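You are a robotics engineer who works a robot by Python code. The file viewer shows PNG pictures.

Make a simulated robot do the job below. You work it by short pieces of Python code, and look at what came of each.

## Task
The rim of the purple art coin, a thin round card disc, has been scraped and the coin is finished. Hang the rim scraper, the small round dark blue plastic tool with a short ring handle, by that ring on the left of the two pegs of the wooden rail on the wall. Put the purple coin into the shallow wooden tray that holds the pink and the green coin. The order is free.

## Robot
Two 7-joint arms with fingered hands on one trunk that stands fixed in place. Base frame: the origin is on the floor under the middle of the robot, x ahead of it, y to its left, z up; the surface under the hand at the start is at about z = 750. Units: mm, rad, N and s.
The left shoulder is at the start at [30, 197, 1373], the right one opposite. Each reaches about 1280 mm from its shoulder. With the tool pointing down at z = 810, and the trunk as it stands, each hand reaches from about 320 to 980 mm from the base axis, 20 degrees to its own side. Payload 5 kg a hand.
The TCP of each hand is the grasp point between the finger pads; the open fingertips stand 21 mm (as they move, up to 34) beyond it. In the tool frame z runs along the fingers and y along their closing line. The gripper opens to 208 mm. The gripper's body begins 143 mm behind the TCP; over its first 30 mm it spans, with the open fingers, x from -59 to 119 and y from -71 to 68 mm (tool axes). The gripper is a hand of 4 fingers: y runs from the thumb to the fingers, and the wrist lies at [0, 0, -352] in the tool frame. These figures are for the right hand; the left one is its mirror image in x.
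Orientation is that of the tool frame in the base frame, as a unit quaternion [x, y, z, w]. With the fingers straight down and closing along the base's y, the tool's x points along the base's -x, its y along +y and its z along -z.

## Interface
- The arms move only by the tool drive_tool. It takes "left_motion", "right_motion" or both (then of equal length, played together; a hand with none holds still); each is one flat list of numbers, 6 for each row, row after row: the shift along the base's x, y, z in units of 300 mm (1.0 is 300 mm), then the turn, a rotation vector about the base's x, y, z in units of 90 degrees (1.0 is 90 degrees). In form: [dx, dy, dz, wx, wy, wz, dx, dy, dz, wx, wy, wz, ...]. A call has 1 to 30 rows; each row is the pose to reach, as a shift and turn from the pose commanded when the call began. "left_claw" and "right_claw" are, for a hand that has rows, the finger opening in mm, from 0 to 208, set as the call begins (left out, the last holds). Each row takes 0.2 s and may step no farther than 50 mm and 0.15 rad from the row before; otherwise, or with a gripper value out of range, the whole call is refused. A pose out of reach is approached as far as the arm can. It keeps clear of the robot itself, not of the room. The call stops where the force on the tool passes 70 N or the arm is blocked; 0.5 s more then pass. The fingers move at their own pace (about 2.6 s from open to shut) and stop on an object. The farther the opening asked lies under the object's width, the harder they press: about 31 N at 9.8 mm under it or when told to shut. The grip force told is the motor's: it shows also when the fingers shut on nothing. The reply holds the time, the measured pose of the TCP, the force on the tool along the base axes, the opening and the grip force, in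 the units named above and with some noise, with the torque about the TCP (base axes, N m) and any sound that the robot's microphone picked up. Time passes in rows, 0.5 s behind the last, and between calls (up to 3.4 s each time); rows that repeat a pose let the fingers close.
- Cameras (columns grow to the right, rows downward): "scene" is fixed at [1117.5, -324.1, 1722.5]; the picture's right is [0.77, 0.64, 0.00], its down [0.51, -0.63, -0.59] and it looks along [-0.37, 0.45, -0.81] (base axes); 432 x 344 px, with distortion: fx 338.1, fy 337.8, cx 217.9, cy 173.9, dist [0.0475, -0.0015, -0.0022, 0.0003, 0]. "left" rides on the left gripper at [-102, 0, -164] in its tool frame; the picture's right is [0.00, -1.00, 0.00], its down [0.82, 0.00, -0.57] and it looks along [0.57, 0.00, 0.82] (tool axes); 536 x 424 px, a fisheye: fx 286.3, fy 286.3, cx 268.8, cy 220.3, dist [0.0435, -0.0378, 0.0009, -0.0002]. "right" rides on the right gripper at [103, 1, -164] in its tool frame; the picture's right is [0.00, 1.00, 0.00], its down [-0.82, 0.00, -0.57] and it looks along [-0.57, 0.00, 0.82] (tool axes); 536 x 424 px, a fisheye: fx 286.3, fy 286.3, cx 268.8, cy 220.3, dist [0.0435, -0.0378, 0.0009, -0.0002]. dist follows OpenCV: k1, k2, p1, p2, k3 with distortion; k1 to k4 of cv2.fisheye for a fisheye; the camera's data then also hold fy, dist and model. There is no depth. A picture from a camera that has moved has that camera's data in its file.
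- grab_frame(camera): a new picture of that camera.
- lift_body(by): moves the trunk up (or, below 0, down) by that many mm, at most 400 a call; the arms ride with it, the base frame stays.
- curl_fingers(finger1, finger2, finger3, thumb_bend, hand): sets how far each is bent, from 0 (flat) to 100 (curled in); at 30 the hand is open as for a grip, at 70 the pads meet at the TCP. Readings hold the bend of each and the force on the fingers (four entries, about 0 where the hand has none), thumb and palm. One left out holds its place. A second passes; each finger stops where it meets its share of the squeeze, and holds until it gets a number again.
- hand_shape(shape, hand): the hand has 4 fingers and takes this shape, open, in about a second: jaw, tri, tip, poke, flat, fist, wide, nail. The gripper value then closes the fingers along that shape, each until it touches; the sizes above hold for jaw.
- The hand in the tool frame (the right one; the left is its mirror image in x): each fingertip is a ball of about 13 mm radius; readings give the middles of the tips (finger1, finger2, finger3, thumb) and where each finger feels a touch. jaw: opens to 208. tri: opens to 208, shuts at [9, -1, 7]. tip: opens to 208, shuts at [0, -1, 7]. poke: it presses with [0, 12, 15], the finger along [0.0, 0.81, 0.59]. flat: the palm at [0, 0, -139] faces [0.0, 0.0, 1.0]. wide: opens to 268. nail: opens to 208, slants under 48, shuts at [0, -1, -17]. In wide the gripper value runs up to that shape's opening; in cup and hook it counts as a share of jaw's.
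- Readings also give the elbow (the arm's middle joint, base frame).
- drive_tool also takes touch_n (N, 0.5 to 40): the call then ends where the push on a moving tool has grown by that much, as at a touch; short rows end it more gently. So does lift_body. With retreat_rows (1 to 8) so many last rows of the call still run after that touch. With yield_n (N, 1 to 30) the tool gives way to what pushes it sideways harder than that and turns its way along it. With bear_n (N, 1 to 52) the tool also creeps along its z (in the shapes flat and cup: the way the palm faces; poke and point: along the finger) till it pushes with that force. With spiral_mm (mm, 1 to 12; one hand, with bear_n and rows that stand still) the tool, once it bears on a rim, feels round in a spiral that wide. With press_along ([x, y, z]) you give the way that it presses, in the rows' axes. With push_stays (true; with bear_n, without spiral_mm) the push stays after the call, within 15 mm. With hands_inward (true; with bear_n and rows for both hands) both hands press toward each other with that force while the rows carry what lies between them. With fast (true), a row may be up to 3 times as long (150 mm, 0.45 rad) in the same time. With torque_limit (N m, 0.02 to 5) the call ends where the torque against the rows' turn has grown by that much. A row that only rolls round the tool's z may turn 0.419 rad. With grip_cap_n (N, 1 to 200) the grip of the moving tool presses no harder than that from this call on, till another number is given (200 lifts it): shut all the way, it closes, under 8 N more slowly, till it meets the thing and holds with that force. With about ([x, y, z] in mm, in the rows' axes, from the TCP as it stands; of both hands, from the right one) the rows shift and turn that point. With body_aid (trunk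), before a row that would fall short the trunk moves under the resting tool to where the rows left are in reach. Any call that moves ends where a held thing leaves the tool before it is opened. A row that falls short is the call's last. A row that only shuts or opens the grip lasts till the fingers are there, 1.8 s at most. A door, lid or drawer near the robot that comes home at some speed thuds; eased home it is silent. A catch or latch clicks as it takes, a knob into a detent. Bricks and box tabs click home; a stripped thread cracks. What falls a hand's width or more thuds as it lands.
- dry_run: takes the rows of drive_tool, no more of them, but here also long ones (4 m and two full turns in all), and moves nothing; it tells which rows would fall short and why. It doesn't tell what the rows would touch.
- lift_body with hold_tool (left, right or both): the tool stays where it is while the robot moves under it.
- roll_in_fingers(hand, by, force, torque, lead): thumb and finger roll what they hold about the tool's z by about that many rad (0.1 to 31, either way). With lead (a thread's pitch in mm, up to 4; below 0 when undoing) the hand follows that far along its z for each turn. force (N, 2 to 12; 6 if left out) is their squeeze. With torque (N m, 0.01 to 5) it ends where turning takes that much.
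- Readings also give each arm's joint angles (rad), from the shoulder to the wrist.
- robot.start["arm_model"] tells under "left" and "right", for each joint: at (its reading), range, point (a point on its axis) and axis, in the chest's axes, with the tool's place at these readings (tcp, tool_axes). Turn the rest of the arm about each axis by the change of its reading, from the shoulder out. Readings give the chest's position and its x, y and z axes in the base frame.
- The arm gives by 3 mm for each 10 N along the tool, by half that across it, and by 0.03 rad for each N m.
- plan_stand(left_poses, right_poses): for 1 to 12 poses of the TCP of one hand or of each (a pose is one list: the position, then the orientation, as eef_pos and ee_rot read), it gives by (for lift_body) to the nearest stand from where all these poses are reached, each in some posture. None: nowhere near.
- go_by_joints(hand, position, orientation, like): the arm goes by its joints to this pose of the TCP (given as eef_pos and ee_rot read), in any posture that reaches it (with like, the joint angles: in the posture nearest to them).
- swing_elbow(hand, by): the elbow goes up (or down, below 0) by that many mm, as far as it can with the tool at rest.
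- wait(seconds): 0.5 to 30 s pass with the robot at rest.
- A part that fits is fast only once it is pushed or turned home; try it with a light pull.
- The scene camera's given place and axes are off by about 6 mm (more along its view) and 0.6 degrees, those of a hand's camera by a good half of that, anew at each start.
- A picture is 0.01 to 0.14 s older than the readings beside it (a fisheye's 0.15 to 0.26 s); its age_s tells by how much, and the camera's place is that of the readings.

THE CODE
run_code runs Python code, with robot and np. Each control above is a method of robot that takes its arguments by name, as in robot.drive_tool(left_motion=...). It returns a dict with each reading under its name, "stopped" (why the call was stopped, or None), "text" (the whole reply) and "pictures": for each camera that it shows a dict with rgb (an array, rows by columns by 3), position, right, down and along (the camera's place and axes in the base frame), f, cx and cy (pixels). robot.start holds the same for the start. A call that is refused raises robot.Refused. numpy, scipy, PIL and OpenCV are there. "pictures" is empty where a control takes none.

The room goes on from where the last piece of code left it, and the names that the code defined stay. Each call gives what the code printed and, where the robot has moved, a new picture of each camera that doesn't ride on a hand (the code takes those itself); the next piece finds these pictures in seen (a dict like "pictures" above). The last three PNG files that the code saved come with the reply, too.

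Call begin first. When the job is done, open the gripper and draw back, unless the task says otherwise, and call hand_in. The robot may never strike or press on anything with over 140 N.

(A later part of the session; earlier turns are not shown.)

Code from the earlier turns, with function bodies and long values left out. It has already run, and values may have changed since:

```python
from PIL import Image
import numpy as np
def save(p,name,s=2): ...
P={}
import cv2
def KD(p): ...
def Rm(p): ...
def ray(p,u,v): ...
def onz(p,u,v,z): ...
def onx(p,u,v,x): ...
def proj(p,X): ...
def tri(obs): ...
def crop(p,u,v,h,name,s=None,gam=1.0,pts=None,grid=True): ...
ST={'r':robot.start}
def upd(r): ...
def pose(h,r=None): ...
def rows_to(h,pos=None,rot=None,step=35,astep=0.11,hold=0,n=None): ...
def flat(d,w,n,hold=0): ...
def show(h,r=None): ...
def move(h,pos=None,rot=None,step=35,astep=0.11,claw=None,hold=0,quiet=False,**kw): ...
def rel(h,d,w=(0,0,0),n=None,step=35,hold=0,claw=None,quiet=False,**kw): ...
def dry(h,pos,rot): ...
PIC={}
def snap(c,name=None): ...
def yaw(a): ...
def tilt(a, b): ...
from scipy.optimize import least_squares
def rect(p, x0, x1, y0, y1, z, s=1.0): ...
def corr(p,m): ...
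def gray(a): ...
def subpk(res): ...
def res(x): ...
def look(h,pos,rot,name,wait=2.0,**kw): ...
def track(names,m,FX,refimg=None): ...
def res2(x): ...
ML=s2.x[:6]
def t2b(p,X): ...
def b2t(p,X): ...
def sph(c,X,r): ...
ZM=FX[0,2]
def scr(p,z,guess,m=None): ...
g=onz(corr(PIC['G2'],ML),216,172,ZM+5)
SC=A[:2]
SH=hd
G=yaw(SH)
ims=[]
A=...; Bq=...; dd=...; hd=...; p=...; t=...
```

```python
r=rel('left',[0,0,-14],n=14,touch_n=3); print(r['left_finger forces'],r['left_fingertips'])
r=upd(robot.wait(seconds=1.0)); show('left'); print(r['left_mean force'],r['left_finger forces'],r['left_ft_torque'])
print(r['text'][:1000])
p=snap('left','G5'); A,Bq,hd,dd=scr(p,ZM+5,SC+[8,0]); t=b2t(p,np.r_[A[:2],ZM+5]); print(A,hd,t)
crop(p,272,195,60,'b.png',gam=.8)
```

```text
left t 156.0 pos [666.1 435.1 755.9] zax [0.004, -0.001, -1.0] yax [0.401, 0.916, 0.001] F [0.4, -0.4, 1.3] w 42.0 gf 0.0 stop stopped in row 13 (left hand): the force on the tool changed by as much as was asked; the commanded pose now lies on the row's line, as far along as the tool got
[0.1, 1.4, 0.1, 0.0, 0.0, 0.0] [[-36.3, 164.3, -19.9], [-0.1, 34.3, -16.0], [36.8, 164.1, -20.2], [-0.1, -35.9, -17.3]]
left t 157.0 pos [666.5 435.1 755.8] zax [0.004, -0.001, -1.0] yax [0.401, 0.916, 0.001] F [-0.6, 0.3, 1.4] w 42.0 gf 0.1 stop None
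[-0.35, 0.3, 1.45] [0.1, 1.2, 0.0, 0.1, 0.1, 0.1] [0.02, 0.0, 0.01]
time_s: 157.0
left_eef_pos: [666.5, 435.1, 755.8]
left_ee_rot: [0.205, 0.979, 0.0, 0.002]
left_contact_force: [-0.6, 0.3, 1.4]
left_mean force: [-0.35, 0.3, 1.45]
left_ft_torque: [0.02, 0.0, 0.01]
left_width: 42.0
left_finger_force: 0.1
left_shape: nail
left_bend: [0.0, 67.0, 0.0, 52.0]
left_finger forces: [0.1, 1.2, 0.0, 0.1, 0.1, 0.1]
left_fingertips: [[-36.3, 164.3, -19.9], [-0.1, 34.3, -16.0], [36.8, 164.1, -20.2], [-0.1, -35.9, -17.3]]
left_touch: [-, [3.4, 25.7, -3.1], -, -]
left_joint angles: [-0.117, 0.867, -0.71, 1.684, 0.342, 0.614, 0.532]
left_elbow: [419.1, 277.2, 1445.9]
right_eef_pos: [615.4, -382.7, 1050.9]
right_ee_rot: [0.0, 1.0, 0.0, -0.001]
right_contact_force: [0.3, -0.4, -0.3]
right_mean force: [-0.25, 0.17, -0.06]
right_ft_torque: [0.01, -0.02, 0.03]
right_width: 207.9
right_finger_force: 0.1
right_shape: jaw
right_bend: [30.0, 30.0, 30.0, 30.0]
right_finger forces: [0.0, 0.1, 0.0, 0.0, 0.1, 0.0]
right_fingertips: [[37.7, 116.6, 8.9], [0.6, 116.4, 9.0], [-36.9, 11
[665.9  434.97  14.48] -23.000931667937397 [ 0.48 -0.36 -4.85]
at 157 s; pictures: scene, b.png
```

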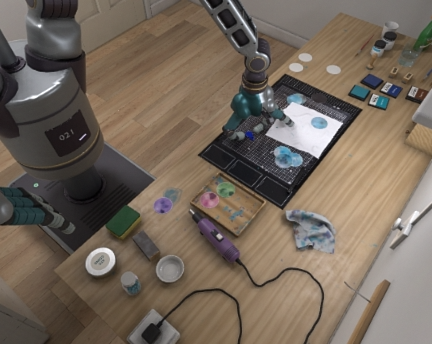

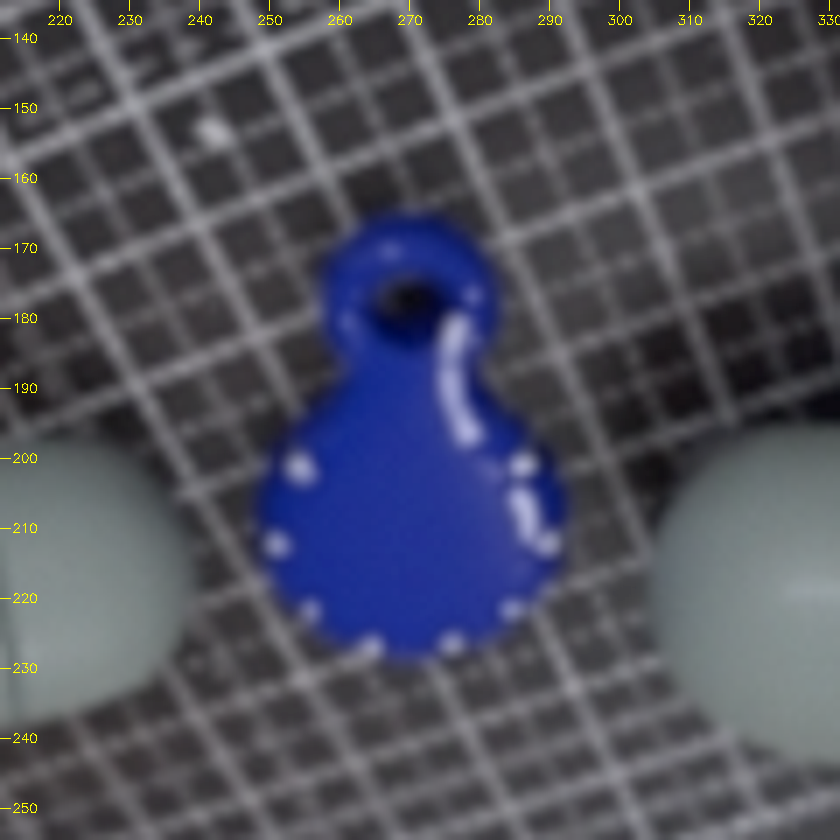

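```python
def fing(h,r=None):
    r=r or ST['r']; print('ff',r[h+'_finger forces'],'tips',r[h+'_fingertips'],'touch',r.get(h+'_touch'),'mean',r.get(h+'_mean force'))
r=rel('left',[0,0,0],n=4,bear_n=3); fing('left')
r=rel('left',[0,0,0],n=12,claw=0,grip_cap_n=5,bear_n=3); fing('left')
p=snap('left','G6'); crop(p,272,195,60,'b.png',gam=.8)
```

```text
left t 158.3 pos [666.6 434.9 755.5] zax [0.004, 0.001, -1.0] yax [0.401, 0.916, 0.003] F [1.2, 0.2, 4.1] w 42.0 gf 0.0 stop None
ff [0.0, 2.5, 0.0, 0.1, 1.0, 0.0] tips [[-36.3, 164.3, -19.9], [-0.1, 34.3, -16.0], [36.8, 164.1, -20.2], [-0.1, -36.7, -18.9]] touch [None, [2.9, 26.3, -3.0], None, [0.2, -35.9, -3.0]] mean [0.19, 0.26, 2.51]
left t 161.2 pos [668.7 438.3 760.8] zax [0.021, 0.043, -0.999] yax [0.401, 0.915, 0.047] F [0.9, 2.3, 9.2] w 20.8 gf 4.4 stop None
ff [0.3, 4.1, 1.0, 0.1, 4.1, 0.1] tips [[-37.6, 139.3, -2.1], [0.1, 21.8, -15.9], [36.4, 139.6, -2.0], [-0.3, -27.6, -18.1]] touch [None, [-0.9, 13.0, -5.6], [36.8, 139.3, 9.2], [-1.0, -16.4, -5.4]] mean [0.36, 1.27, 5.52]
at 161 s; pictures: scene, b.png
```

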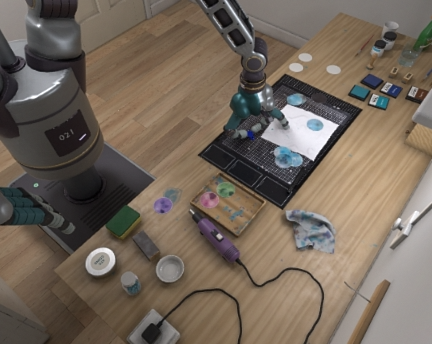

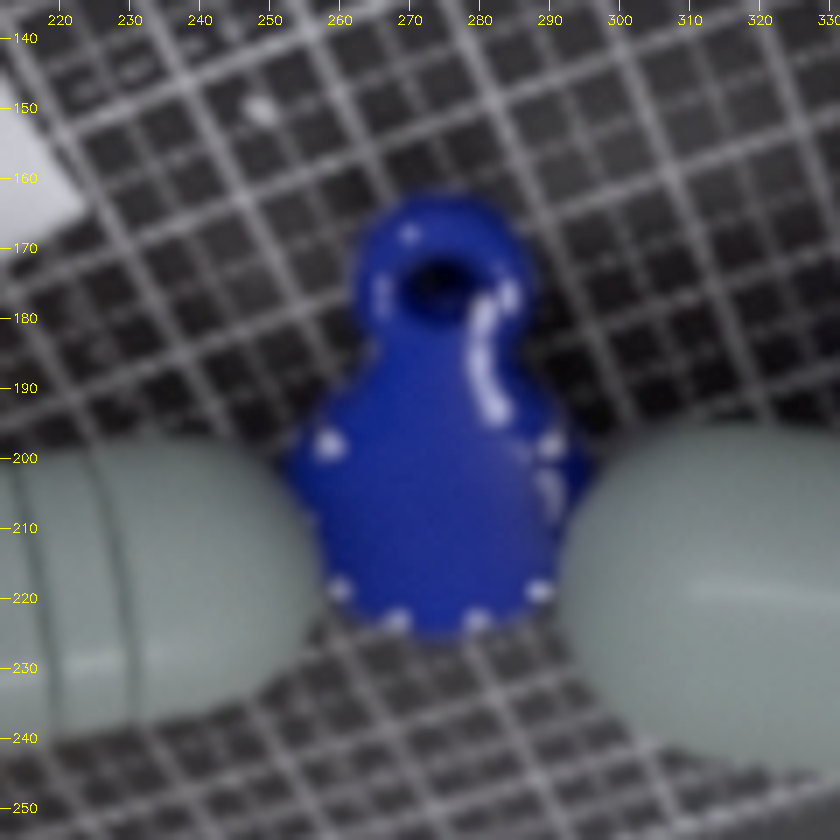

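```python
save(PIC['G6'],'a.png')
r=rel('left',[0,0,16],n=4); fing('left')
r=upd(robot.wait(seconds=1)); show('left'); fing('left')
p=snap('left','G7'); crop(p,272,195,60,'b.png',gam=.8)
```

```text
left t 162.6 pos [664.7 435.  773.3] zax [-0.003, 0.005, -1.0] yax [0.401, 0.916, 0.003] F [-0.5, -0.4, 0.8] w 20.7 gf 5.4 stop None
ff [0.0, 4.4, 0.0, 0.0, 4.2, 0.0] tips [[-36.7, 131.1, 1.8], [0.1, 21.8, -15.9], [37.2, 132.6, 3.2], [-0.3, -27.6, -18.1]] touch [None, [-0.9, 12.9, -5.0], None, [-1.6, -18.1, -5.7]] mean None
left t 163.6 pos [665.  435.2 773.3] zax [-0.004, 0.003, -1.0] yax [0.401, 0.916, 0.001] F [0.1, 0.3, 0.1] w 20.7 gf 5.7 stop None
ff [0.1, 4.3, 0.0, 0.1, 4.3, 0.0] tips [[-36.7, 131.1, 1.8], [0.1, 21.8, -15.9], [37.2, 132.6, 3.2], [-0.3, -27.6, -18.1]] touch [None, [-0.5, 12.8, -4.7], None, [-0.4, -18.7, -5.2]] mean [0.27, 0.08, -0.16]
at 164 s; pictures: scene, a.png, b.png
```

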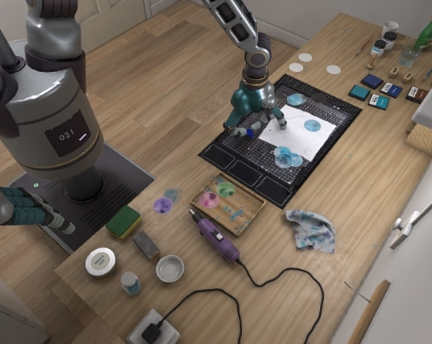

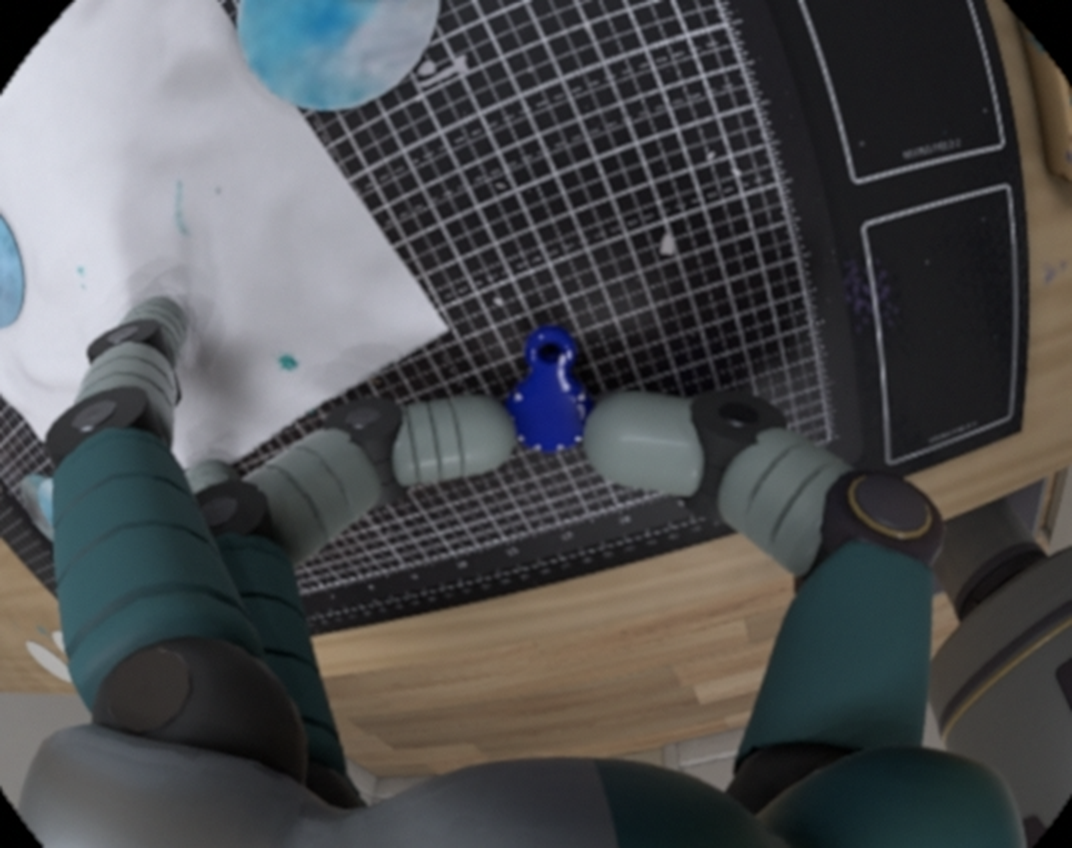

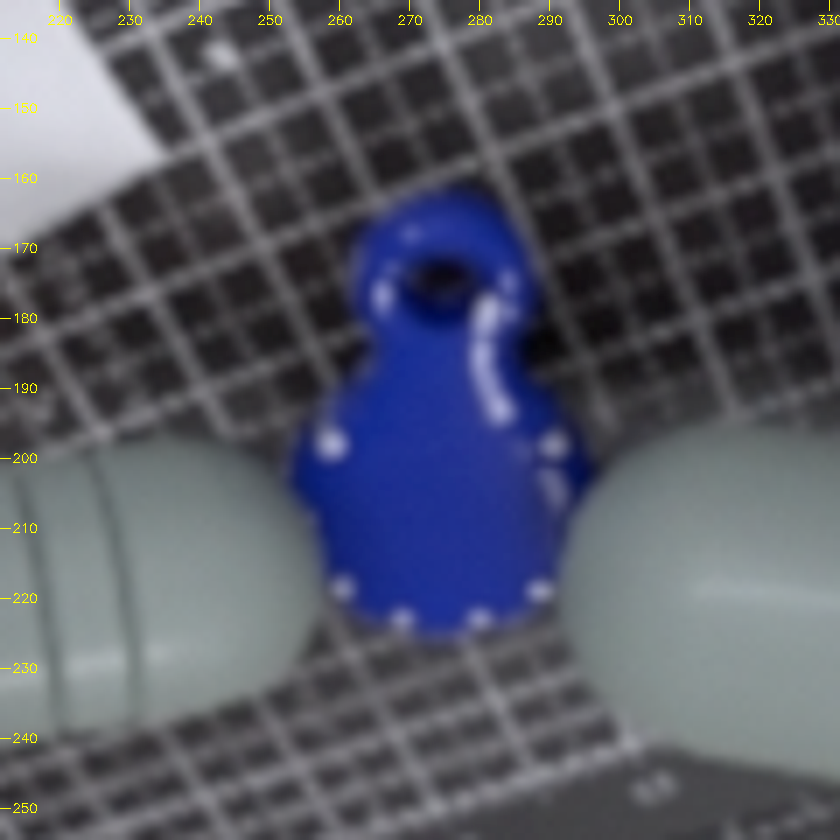

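```python
r=rel('left',[0,0,40],n=6); fing('left')
r=rel('left',[0,0,80],n=8); 
r=upd(robot.wait(seconds=1.5)); show('left'); fing('left')
p=snap('left','G8'); crop(p,272,195,60,'b.png',gam=.8)
s_=snap('scene','S1')
a0,_=rect(P['scene'],560,980,330,850,757,1.4); a1,_=rect(s_,560,980,330,850,757,1.4)
Image.fromarray(np.hstack([a0,a1])).save('a.png'); save(p,'c.png')
```

```text
left t 165.2 pos [667.  435.5 812.6] zax [-0.001, 0.004, -1.0] yax [0.401, 0.916, 0.004] F [0.1, 0.2, 0.8] w 20.7 gf 4.6 stop None
ff [0.0, 4.4, 0.0, 0.1, 4.2, 0.0] tips [[-36.7, 131.1, 1.8], [0.1, 21.8, -15.9], [37.2, 132.6, 3.2], [-0.3, -27.6, -18.1]] touch [None, [-1.0, 13.4, -4.7], None, [-1.1, -18.0, -4.8]] mean None
left t 167.3 pos [667.7 433.7 894.7] zax [-0.001, 0.004, -1.0] yax [0.401, 0.916, 0.004] F [-0.3, 0.9, -0.2] w 20.7 gf 5.2 stop None
left t 168.8 pos [667.5 433.4 894.6] zax [-0.004, 0.003, -1.0] yax [0.401, 0.916, 0.001] F [0.3, 0.4, -0.3] w 20.7 gf 5.3 stop None
ff [0.0, 4.4, 0.0, 0.0, 4.4, 0.0] tips [[-36.7, 131.1, 1.8], [0.1, 21.8, -15.9], [37.2, 132.6, 3.2], [-0.3, -27.6, -18.1]] touch [None, [-1.0, 12.6, -5.2], None, [-0.8, -18.0, -4.8]] mean [-0.16, -0.12, -0.1]
at 169 s; pictures: scene, b.png, a.png, c.png
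```

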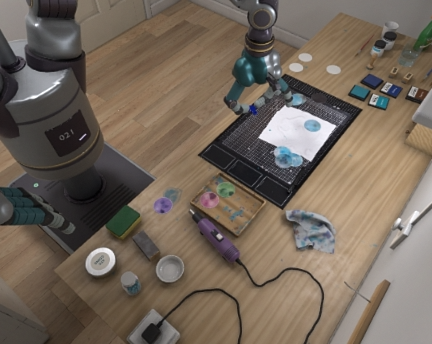

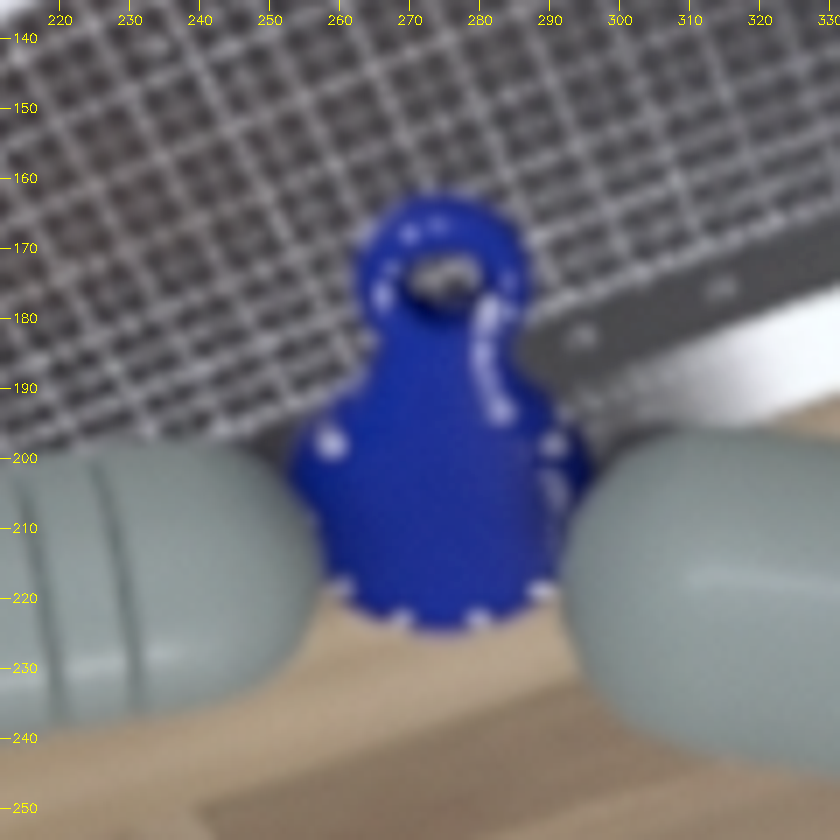

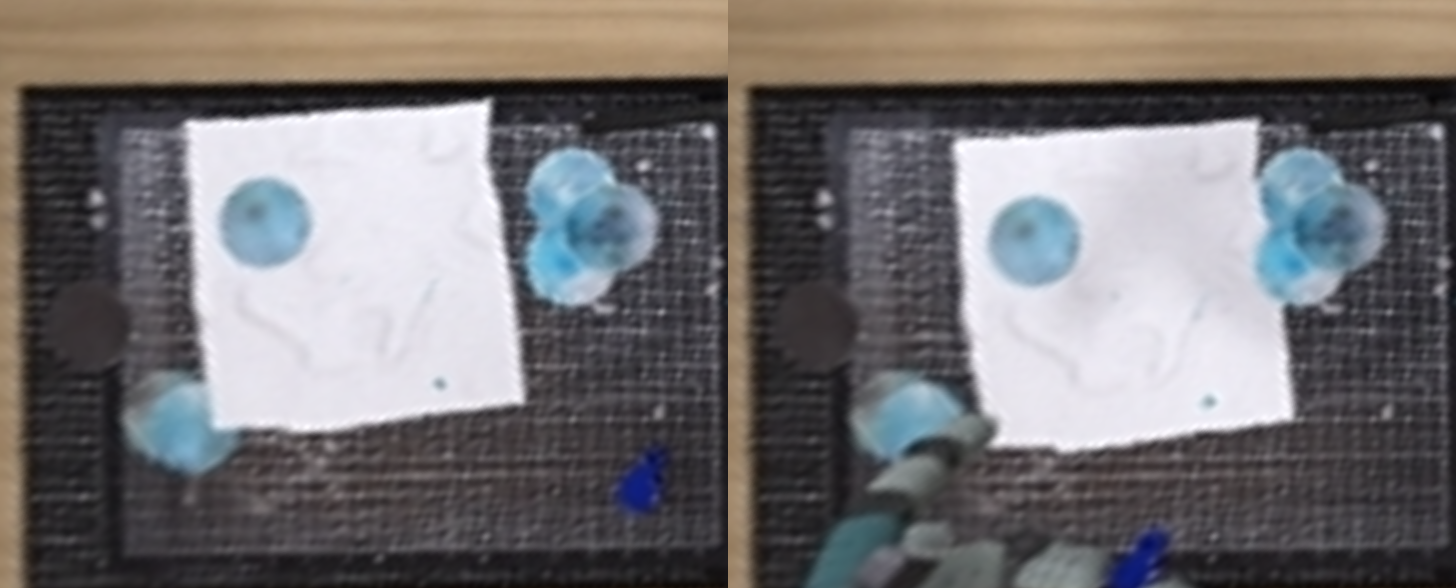

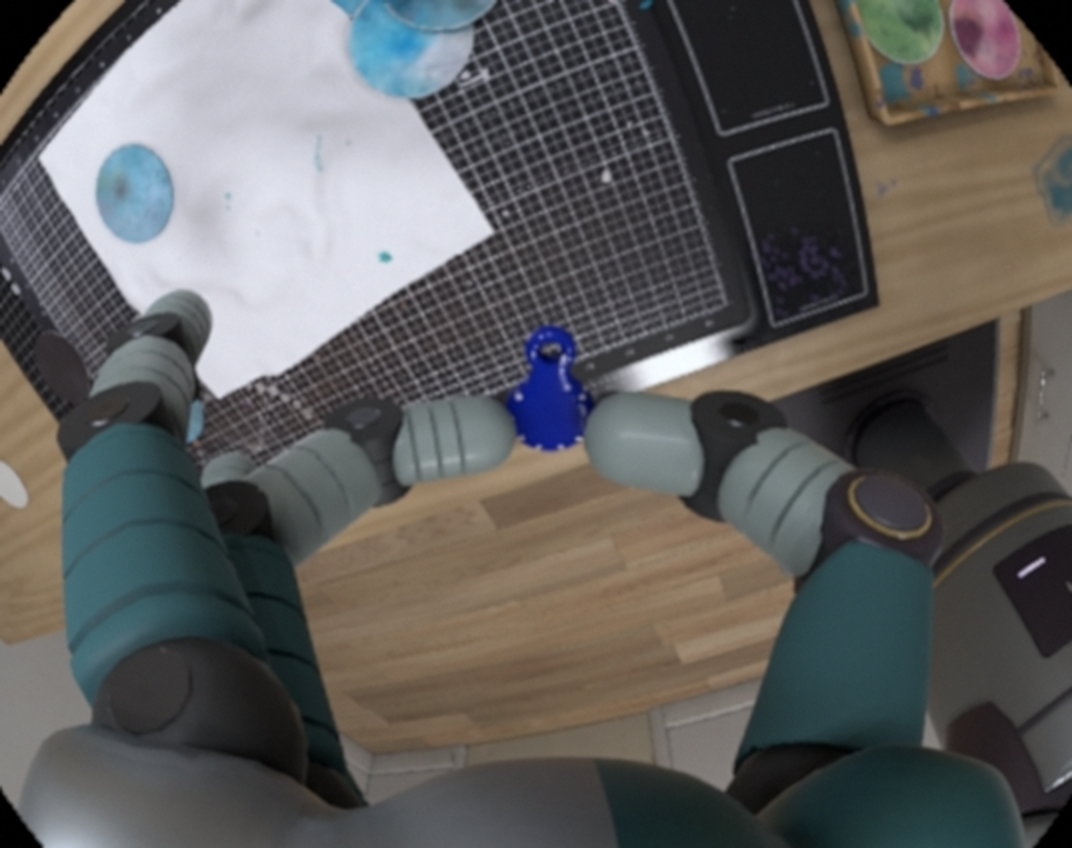

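```python
p=PIC['G8']; c=corr(p,ML)
def ontool(p,u,v,z,m=None):
    c=corr(p,ML if m is None else m); o,d=ray(c,u,v); o=b2t(p,o); d=p['R'].inv().apply(d); return o+d*(z-o[2])/d[2]
for z in (-6,-3,0): print(ontool(p,274.7,175,z),ontool(p,274.7,205,z))
move('left',[780,300,1030],tilt(-10,-25),step=20,astep=.06); fing('left')
move('left',[1000,30,1080],tilt(0,-62),step=20,astep=.06); fing('left')
p=look('left',[1120,-3,1050],tilt(0,-62),'H0',step=15); fing('left')
print(ST['r']['left_elbow'],ST['r']['left_joint angles'])
PT=np.array([1183.3,-2.5,1059]); PB=np.array([1190.8,-3,1053.4]); PR=np.array([1238.4,-3,1049.3])
crop(p,272,160,70,'b.png',gam=.8,pts=proj(corr(p,ML),[PT,PB,PR])); save(p,'a.png')
```

```text
[-26.11  -2.12  -6.  ] [-4.07 -2.39 -6.  ]
[-24.63  -2.21  -3.  ] [-2.19 -2.49 -3.  ]
[-23.16  -2.3    0.  ] [-0.3  -2.58  0.  ]
left t 171.7 pos [ 778.6  302.  1028. ] zax [0.417, -0.072, -0.906] yax [0.175, 0.985, 0.002] F [-0.9, 0.2, -0.1] w 20.6 gf 4.9 stop None
ff [0.0, 4.5, 0.1, 0.0, 4.3, 0.0] tips [[-36.7, 131.1, 1.8], [0.1, 21.8, -15.9], [37.2, 132.6, 3.2], [-0.3, -27.6, -18.1]] touch [None, [-0.5, 13.4, -5.0], None, [-2.5, -18.6, -5.3]] mean None
left t 175.9 pos [1000.8   30.  1078.3] zax [0.885, 0.004, -0.465] yax [-0.004, 1.0, -0.0] F [0.6, 0.0, 0.3] w 20.6 gf 5.1 stop None
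ff [0.0, 4.4, 0.0, 0.1, 4.3, 0.1] tips [[-36.7, 131.1, 1.8], [0.1, 21.8, -15.9], [37.2, 132.6, 3.2], [-0.3, -27.6, -18.1]] touch [None, [-1.6, 13.0, -5.2], None, [-1.8, -18.5, -5.1]] mean None
left t 180.8 pos [1122.4   -4.4 1050.5] zax [0.882, -0.004, -0.472] yax [0.004, 1.0, 0.0] F [0.0, 0.1, -0.6] w 20.6 gf 5.0 stop None
ff [0.0, 4.3, 0.0, 0.0, 4.2, 0.0] tips [[-36.7, 131.1, 1.8], [0.1, 21.8, -15.9], [37.2, 132.6, 3.2], [-0.3, -27.6, -18.1]] touch [None, [-1.8, 13.1, -5.3], None, [-1.2, -17.7, -5.2]] mean [-0.02, 0.02, -0.12]
[410.6, 35.0, 1418.0] [-0.616, 1.127, -0.691, 1.227, 0.927, -0.08, 0.997]
at 181 s; pictures: scene, b.png, a.png
```

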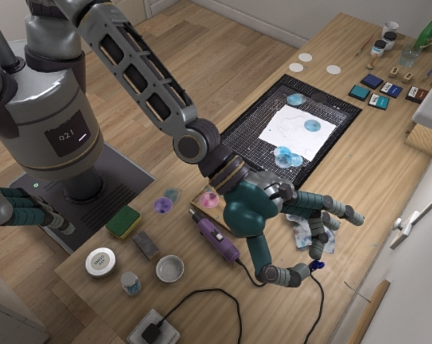

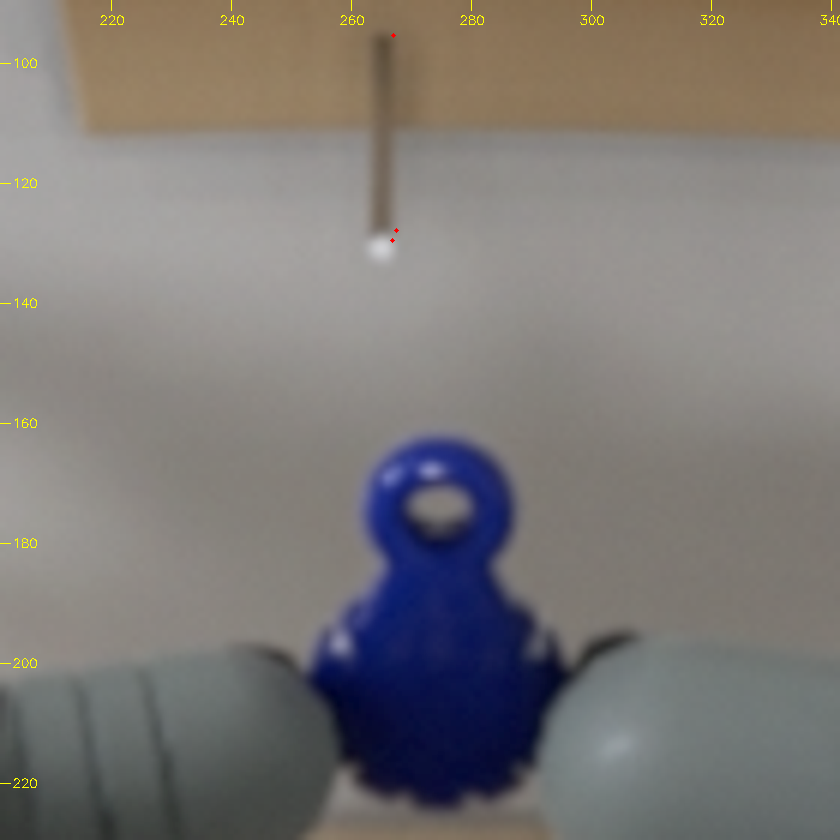

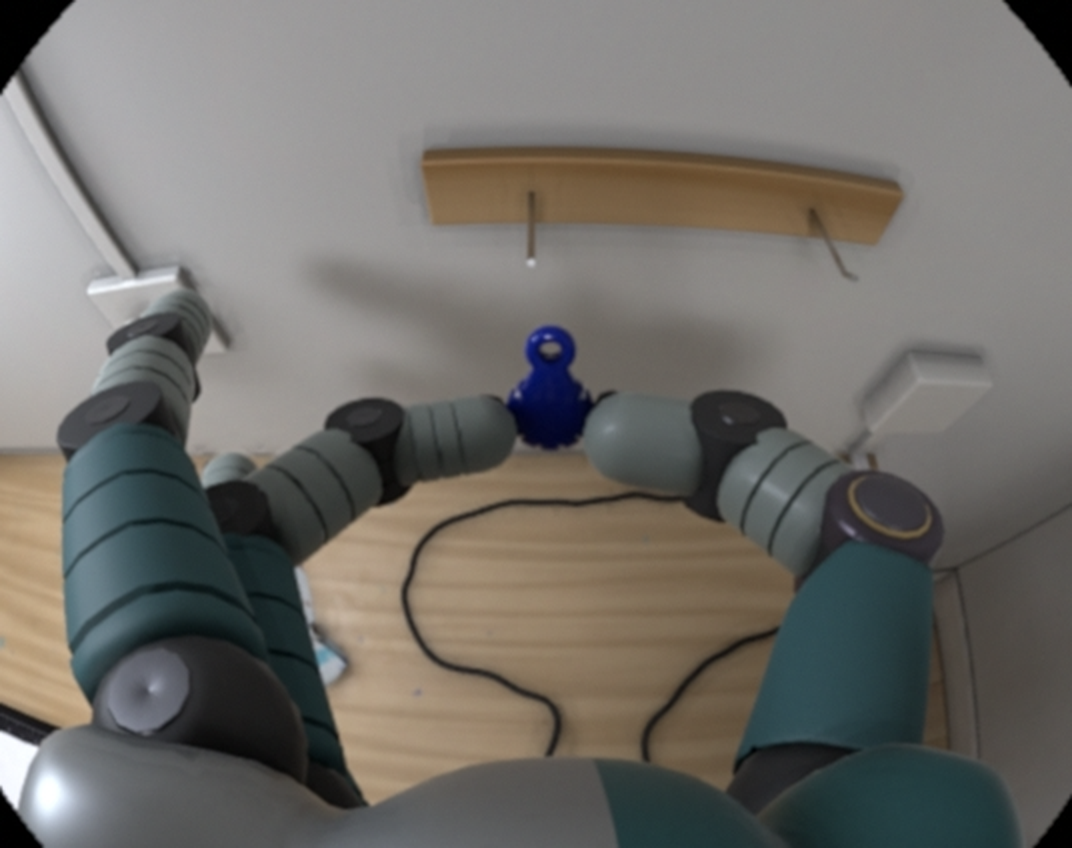

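```python
HOLE=np.array([-25.0,-2.2,-3.0])
def holepos(r=None):
    p_,Q=pose('left',r); return p_+Q.apply(HOLE)
def tipdet(p,guess,w=6):
    g=p['rgb'].astype(float).mean(2); g1=cv2.GaussianBlur(g,(0,0),1.2)-cv2.GaussianBlur(g,(0,0),4)
    u,v=int(round(guess[0])),int(round(guess[1])); k=subpk(g1[v-w:v+w+1,u-w:u+w+1].astype(np.float32))
    return None if k is None else np.array([u-w+k[0],v-w+k[1]])
HR=tilt(0,-68); AD=np.array([np.cos(np.radians(37)),0,-np.sin(np.radians(37))])
tg=PT-45*AD+[0,0,-15]-HR.apply(HOLE)
move('left',tg,HR,step=10,astep=.04)
log=[]
def obs_tip():
    upd(robot.wait(seconds=1.5)); p=snap('left'); c=corr(p,ML); q=proj(c,PT)[0]; k=tipdet(p,q)
    o,d=ray(c,*k); X=o+d*((PT-o)@d); log.append((p,k))
    print(' hole',holepos(),'z',pose('left')[1].as_matrix()[:,2].round(4).tolist(),'px',k,'pred',q,'tip',X,'j',ST['r']['left_joint angles'][4:])
obs_tip()
for d in ([2,0,0],[2,0,0],[0,1,0],[0,1,0],[0,0,0],[0,0,-2],[0,-2,0],[0,0,2],[2,0,-1.5],[2,0,-1.5]):
    print(d,end=''); rel('left',d,n=3,quiet=True); obs_tip()
```

```text
left t 181.9 pos [1140.4    1.2 1044.9] zax [0.927, 0.0, -0.375] yax [0.0, 1.0, 0.0] F [-0.2, -2.0, 0.4] w 20.6 gf 4.9 stop None
 hole [1145.96    0.23 1070.89] z [0.926, -0.0017, -0.3774] px [273.9  147.35] pred [274.04 148.3 ] tip [1183.79   -2.4  1059.53] j [0.723, -0.295, 1.031]
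[2, 0, 0] hole [1146.86   -1.97 1072.59] z [0.926, -0.0017, -0.3774] px [271.86 149.91] pred [271.33 149.54] tip [1183.1    -2.89 1058.8 ] j [0.733, -0.288, 1.028]
[2, 0, 0] hole [1147.95   -1.53 1072.59] z [0.926, -0.0033, -0.3774] px [272.08 151.43] pred [273.33 150.51] tip [1182.84   -1.57 1058.48] j [0.738, -0.284, 1.025]
[0, 1, 0] hole [1149.35    0.27 1071.89] z [0.926, -0.0033, -0.3774] px [273.81 150.95] pred [273.9  150.01] tip [1182.81   -2.44 1058.48] j [0.731, -0.286, 1.026]
[0, 1, 0] hole [1149.96    0.77 1072.29] z [0.926, -0.0005, -0.3774] px [274.29 152.38] pred [276.04 151.89] tip [1183.07   -1.2  1058.7 ] j [0.735, -0.283, 1.025]
[0, 0, 0] hole [1149.96    0.77 1072.29] z [0.926, -0.0005, -0.3774] px [274.26 152.36] pred [276.03 151.89] tip [1183.09   -1.18 1058.72] j [0.735, -0.283, 1.025]
[0, 0, -2] hole [1150.16    0.37 1070.49] z [0.926, -0.0005, -0.3774] px [275.08 150.32] pred [274.07 148.26] tip [1182.23   -3.24 1057.9 ] j [0.73, -0.286, 1.026]
[0, -2, 0] hole [1149.66   -1.33 1070.39] z [0.926, -0.0005, -0.3774] px [273.42 149.13] pred [273.14 149.07] tip [1183.27   -2.71 1058.97] j [0.731, -0.288, 1.026]
[0, 0, 2] hole [1148.59   -1.17 1072.41] z [0.9271, -0.0017, -0.3749] px [272.03 151.28] pred [272.35 151.95] tip [1183.65   -2.26 1059.36] j [0.738, -0.284, 1.023]
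[2, 0, -1.5] hole [1149.49   -2.07 1071.01] z [0.9271, -0.0017, -0.3749] px [272.15 151.76] pred [273.18 151.7 ] tip [1183.28   -1.74 1058.96] j [0.74, -0.283, 1.023]
[2, 0, -1.5] hole [1151.89   -1.27 1069.91] z [0.9271, -0.0017, -0.3749] px [272.27 152.39] pred [271.89 150.87] tip [1182.51   -2.78 1058.19] j [0.745, -0.279, 1.021]
at 207 s; pictures: scene
```

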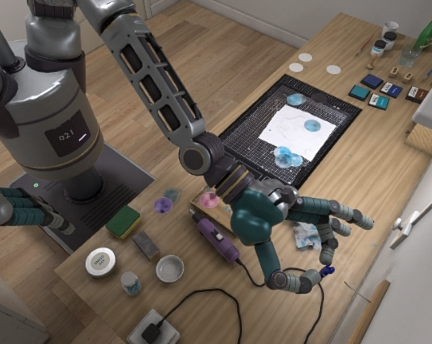

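```python
def err(p,k,hp=(274.7,174.0),hz=-2.5):
    c=corr(p,ML); o,d=ray(c,*k); X=o+d*((PT-o)@d)
    H=t2b(p,ontool(p,*hp,hz)); return X-H,H
def rep(p,k):
    e,H=err(p,k); N=np.cross(AD,[0,1,0]); 
    print('  tip px',k,'along %.1f  lat %.1f  normal(up) %.1f'%(e@AD,e[1],e@N),'hole',H); return e
p,k=log[-1]; e=rep(p,k)
rel('left',e-20*AD,n=8); upd(robot.wait(seconds=1.5)); p=snap('left'); q=proj(corr(p,ML),PT)[0]; k=tipdet(p,q,4); print(q); 
if k is not None: rep(p,k)
crop(p,274,170,30,'a.png',gam=.8,pts=proj(corr(p,ML),[PT,PB]))
s_=snap('scene'); crop(s_,338,277,22,'b.png',gam=.8)
```

```text
tip px [272.27 152.39] along 30.6  lat 0.9  normal(up) 10.4 hole [1151.79   -3.66 1068.34]
left t 209.1 pos [1160.3    0.2 1048.3] zax [0.927, -0.002, -0.375] yax [0.001, 1.0, -0.002] F [-0.9, -0.8, -0.3] w 20.6 gf 5.3 stop None
[273.85 169.81]
at 211 s; pictures: scene, a.png, b.png
```

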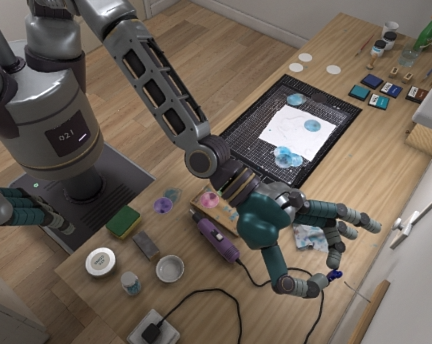

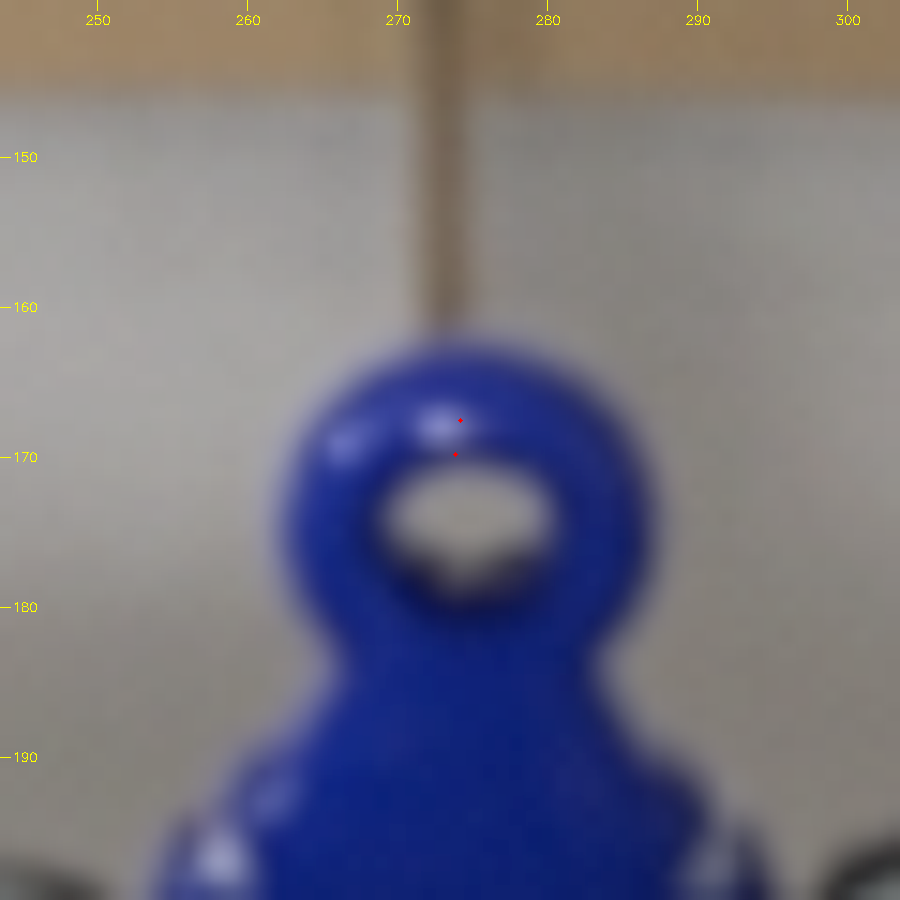

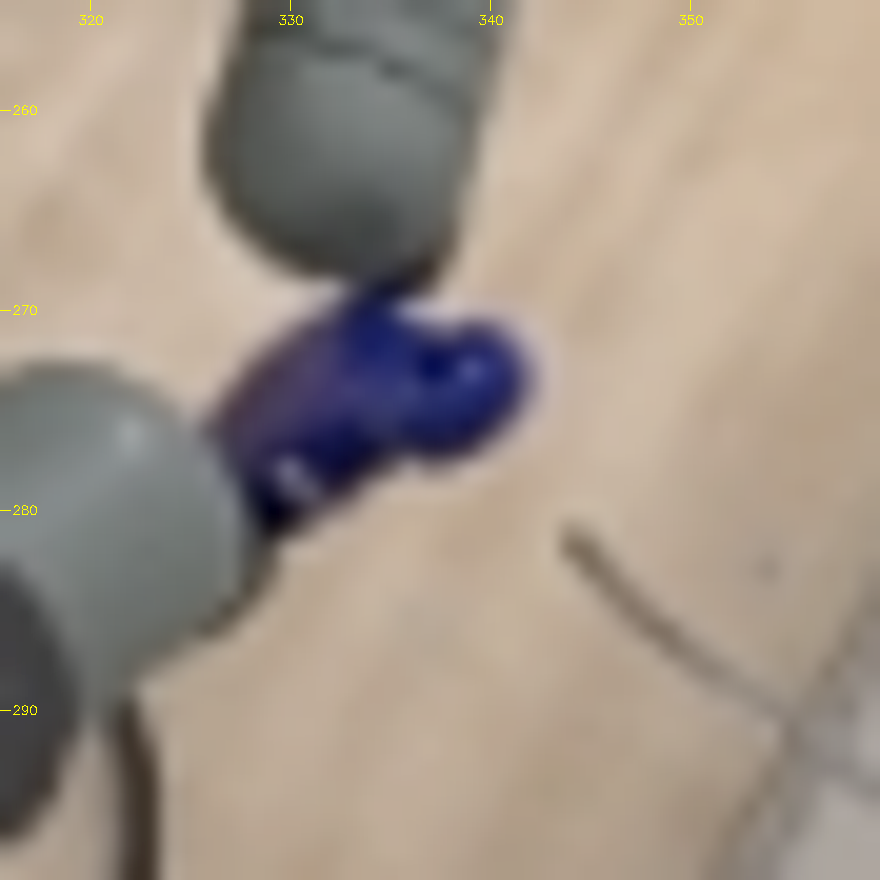

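```python
HP=(274.6,174.8)
def err(p,k,hz=-2.5):
    c=corr(p,ML); o,d=ray(c,*k); X=o+d*((PT-o)@d)
    H=t2b(p,ontool(p,*HP,hz)); return X-H,H
e=rep(p,np.array([273.2,168.0]))
d=e-10*AD+[0,0,0.7]; print(d)
def step(d,n=5,tn=1.5,**kw):
    r=rel('left',d,n=n,touch_n=tn,**kw); fing('left'); r=upd(robot.wait(seconds=1.5)); print('mean',r['left_mean force'],r['left_finger forces'],'hole',holepos())
    p=snap('left'); print('pred',proj(corr(p,ML),[PT,PB]).tolist())
    crop(p,274,172,25,'a.png',gam=.8)
    s_=snap('scene'); crop(s_,341,280,22,'b.png',gam=.8); return p
p=step(d)
```

```text
tip px [273.2 168. ] along 20.3  lat 0.4  normal(up) 0.9 hole [1167.47   -2.4  1071.38]
[ 8.78  0.36 -4.8 ]
left t 212.2 pos [1170.1    0.7 1043.3] zax [0.927, -0.002, -0.375] yax [0.001, 1.0, -0.002] F [-1.3, -0.5, 0.0] w 20.6 gf 5.1 stop None
ff [0.0, 4.1, 0.0, 0.1, 4.2, 0.1] tips [[-36.7, 131.1, 1.8], [0.1, 21.8, -15.9], [37.2, 132.6, 3.2], [-0.3, -27.6, -18.1]] touch [None, [-1.6, 13.3, -4.6], None, [-0.2, -18.3, -4.8]] mean None
mean [-0.07, -0.19, -0.05] [0.0, 4.3, 0.1, 0.1, 4.1, 0.1] hole [1176.79   -1.37 1067.71]
pred [[276.35012413457656, 173.6882321971415], [276.60178026605143, 171.10288605371505]]
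at 214 s; pictures: scene, a.png, b.png
```

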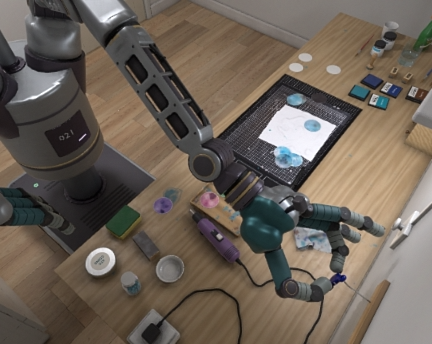

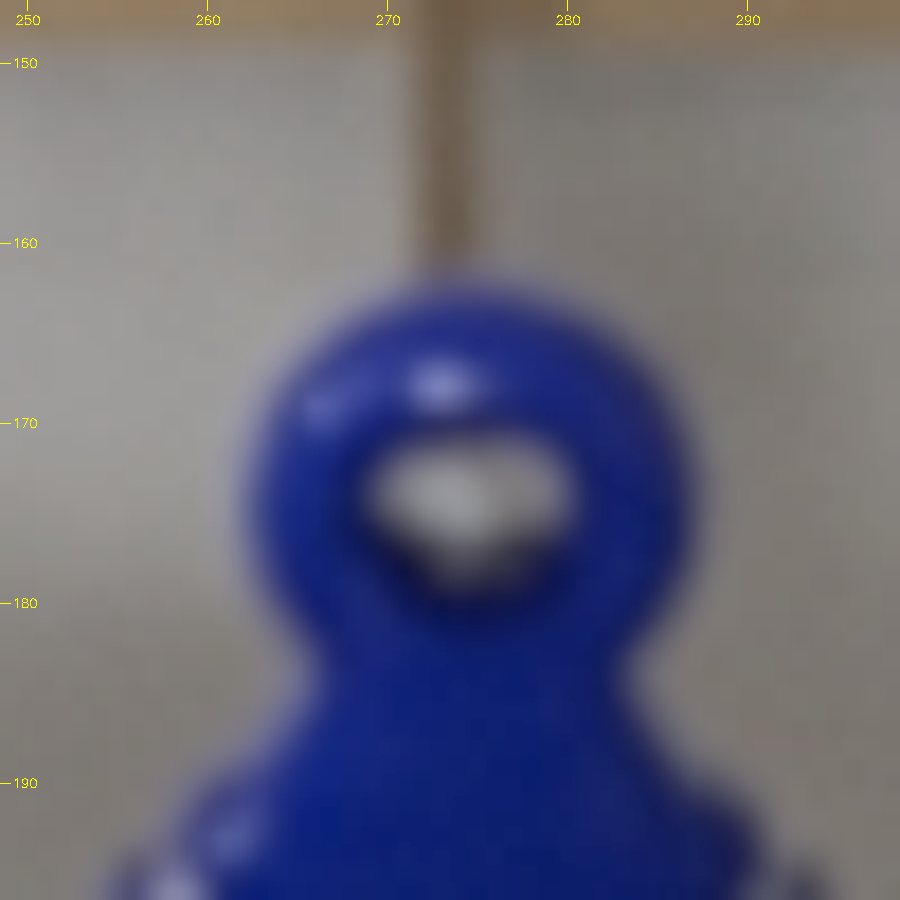

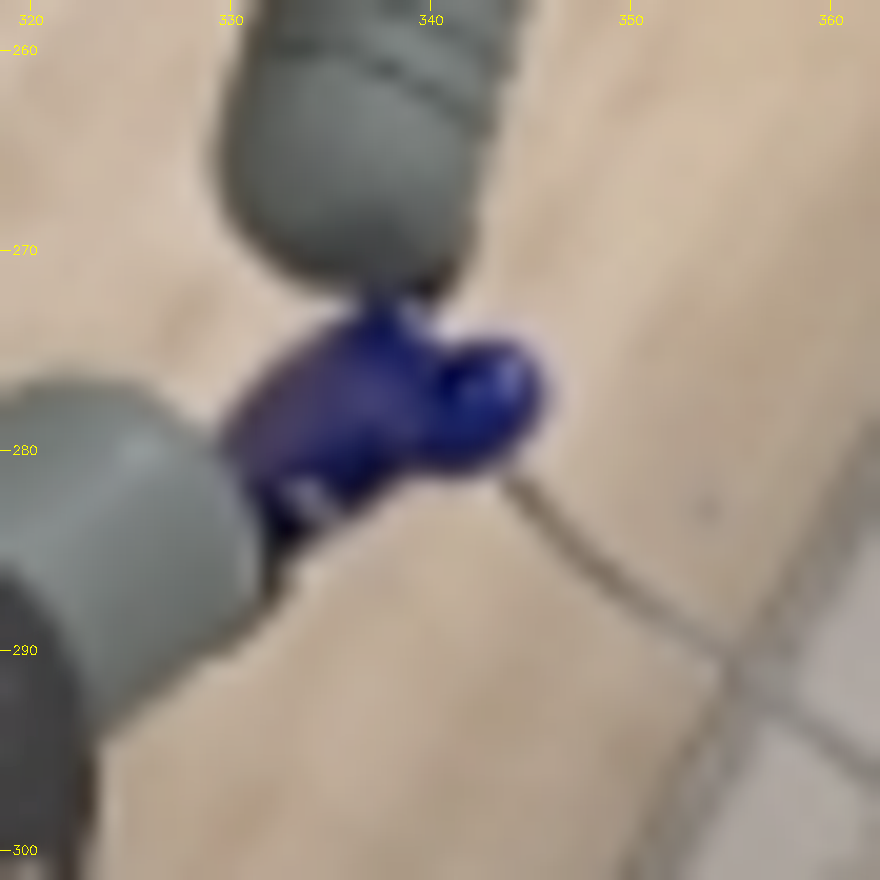

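```python
e=rep(p,np.array([273.2,174.0]))
p=step([4.4,0.8,-4.3],n=6)
```

```text
tip px [273.2 174. ] along 9.4  lat 0.7  normal(up) -1.3 hole [1176.45   -1.05 1065.54]
left t 215.2 pos [1175.3    3.2 1038.8] zax [0.927, -0.003, -0.375] yax [0.002, 1.0, -0.003] F [0.3, 0.3, 0.0] w 20.6 gf 5.2 stop None
ff [0.0, 4.2, 0.0, 0.0, 4.2, 0.0] tips [[-36.7, 131.1, 1.8], [0.1, 21.8, -15.9], [37.2, 132.6, 3.2], [-0.3, -27.6, -18.1]] touch [None, [-2.2, 13.2, -5.1], None, [-1.0, -18.6, -5.7]] mean None
mean [0.1, 0.02, -0.18] [0.0, 4.2, 0.0, 0.1, 4.3, 0.0] hole [1181.76    1.04 1063.39]
pred [[274.5844702131099, 173.71906530022864], [274.88589033629273, 171.04031935760844]]
at 217 s; pictures: scene, a.png, b.png
```

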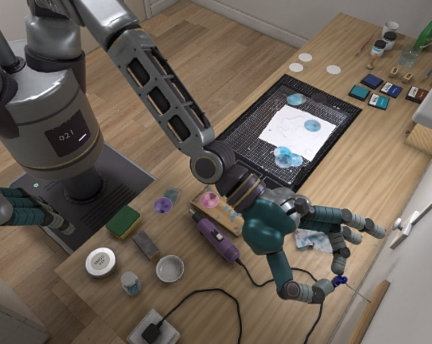

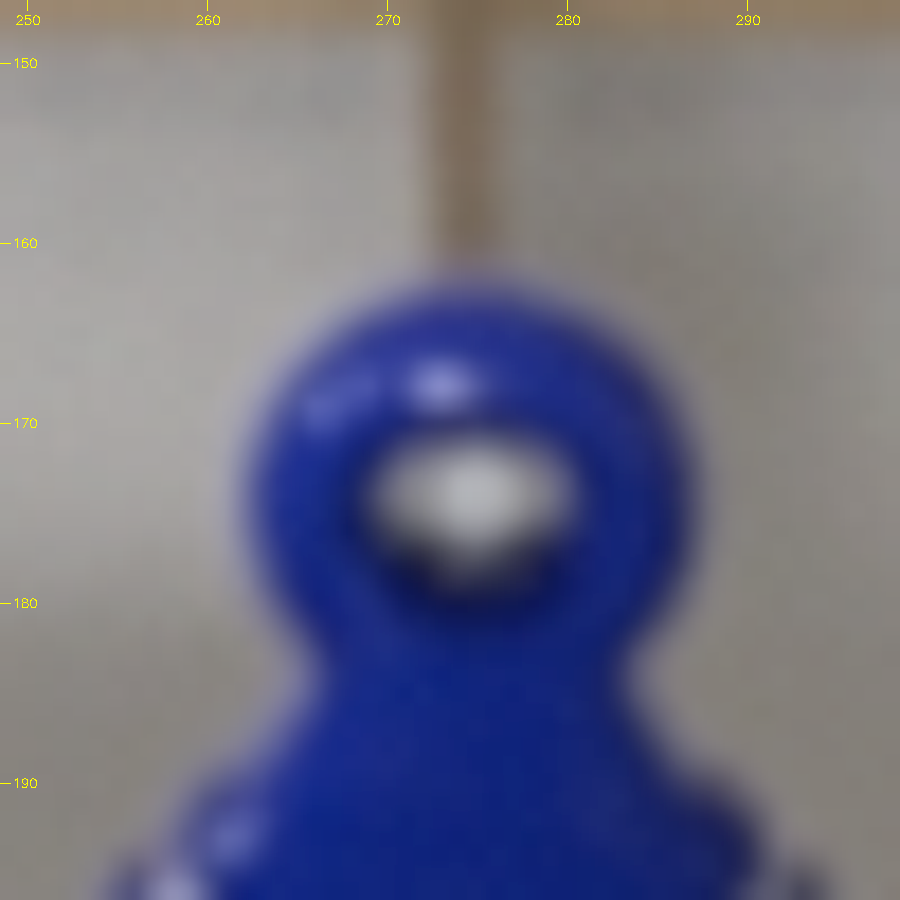

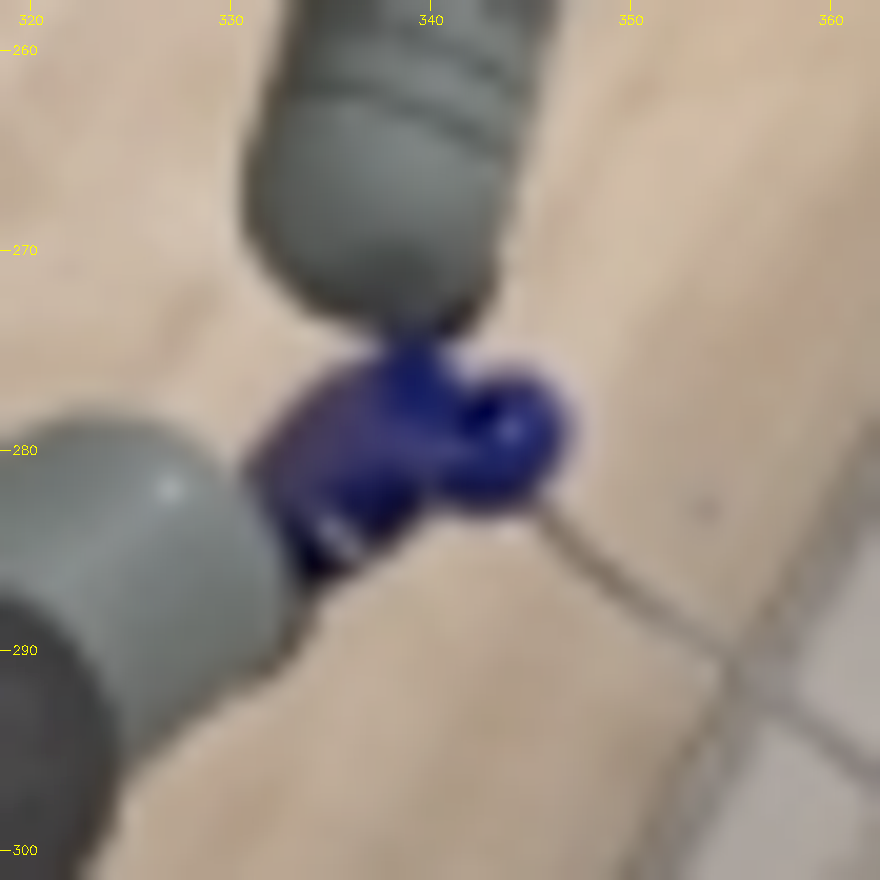

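```python
e=rep(p,np.array([274.8,173.8]))
p=step([5.4,0,-4.6],n=7)
```

```text
tip px [274.8 173.8] along 2.6  lat -0.2  normal(up) 0.1 hole [1181.09   -2.43 1060.41]
left t 218.3 pos [1180.3    2.6 1033.5] zax [0.926, 0.001, -0.377] yax [-0.002, 1.0, -0.001] F [-0.6, 0.2, 0.3] w 20.5 gf 5.0 stop None
ff [0.0, 4.5, 0.0, 0.1, 4.5, 0.0] tips [[-36.7, 131.1, 1.8], [0.3, 21.1, -16.0], [37.2, 132.6, 3.2], [-0.3, -27.6, -18.1]] touch [None, [-2.3, 13.0, -4.7], None, [-2.1, -18.2, -5.1]] mean None
mean [-0.16, -0.23, -0.08] [0.0, 4.3, 0.0, 0.1, 4.9, 0.0] hole [1186.06    1.03 1056.09]
pred [[277.55062201998146, 176.8625900128521], [277.73480187721725, 173.92407202214173]]
at 220 s; pictures: scene, a.png, b.png
```

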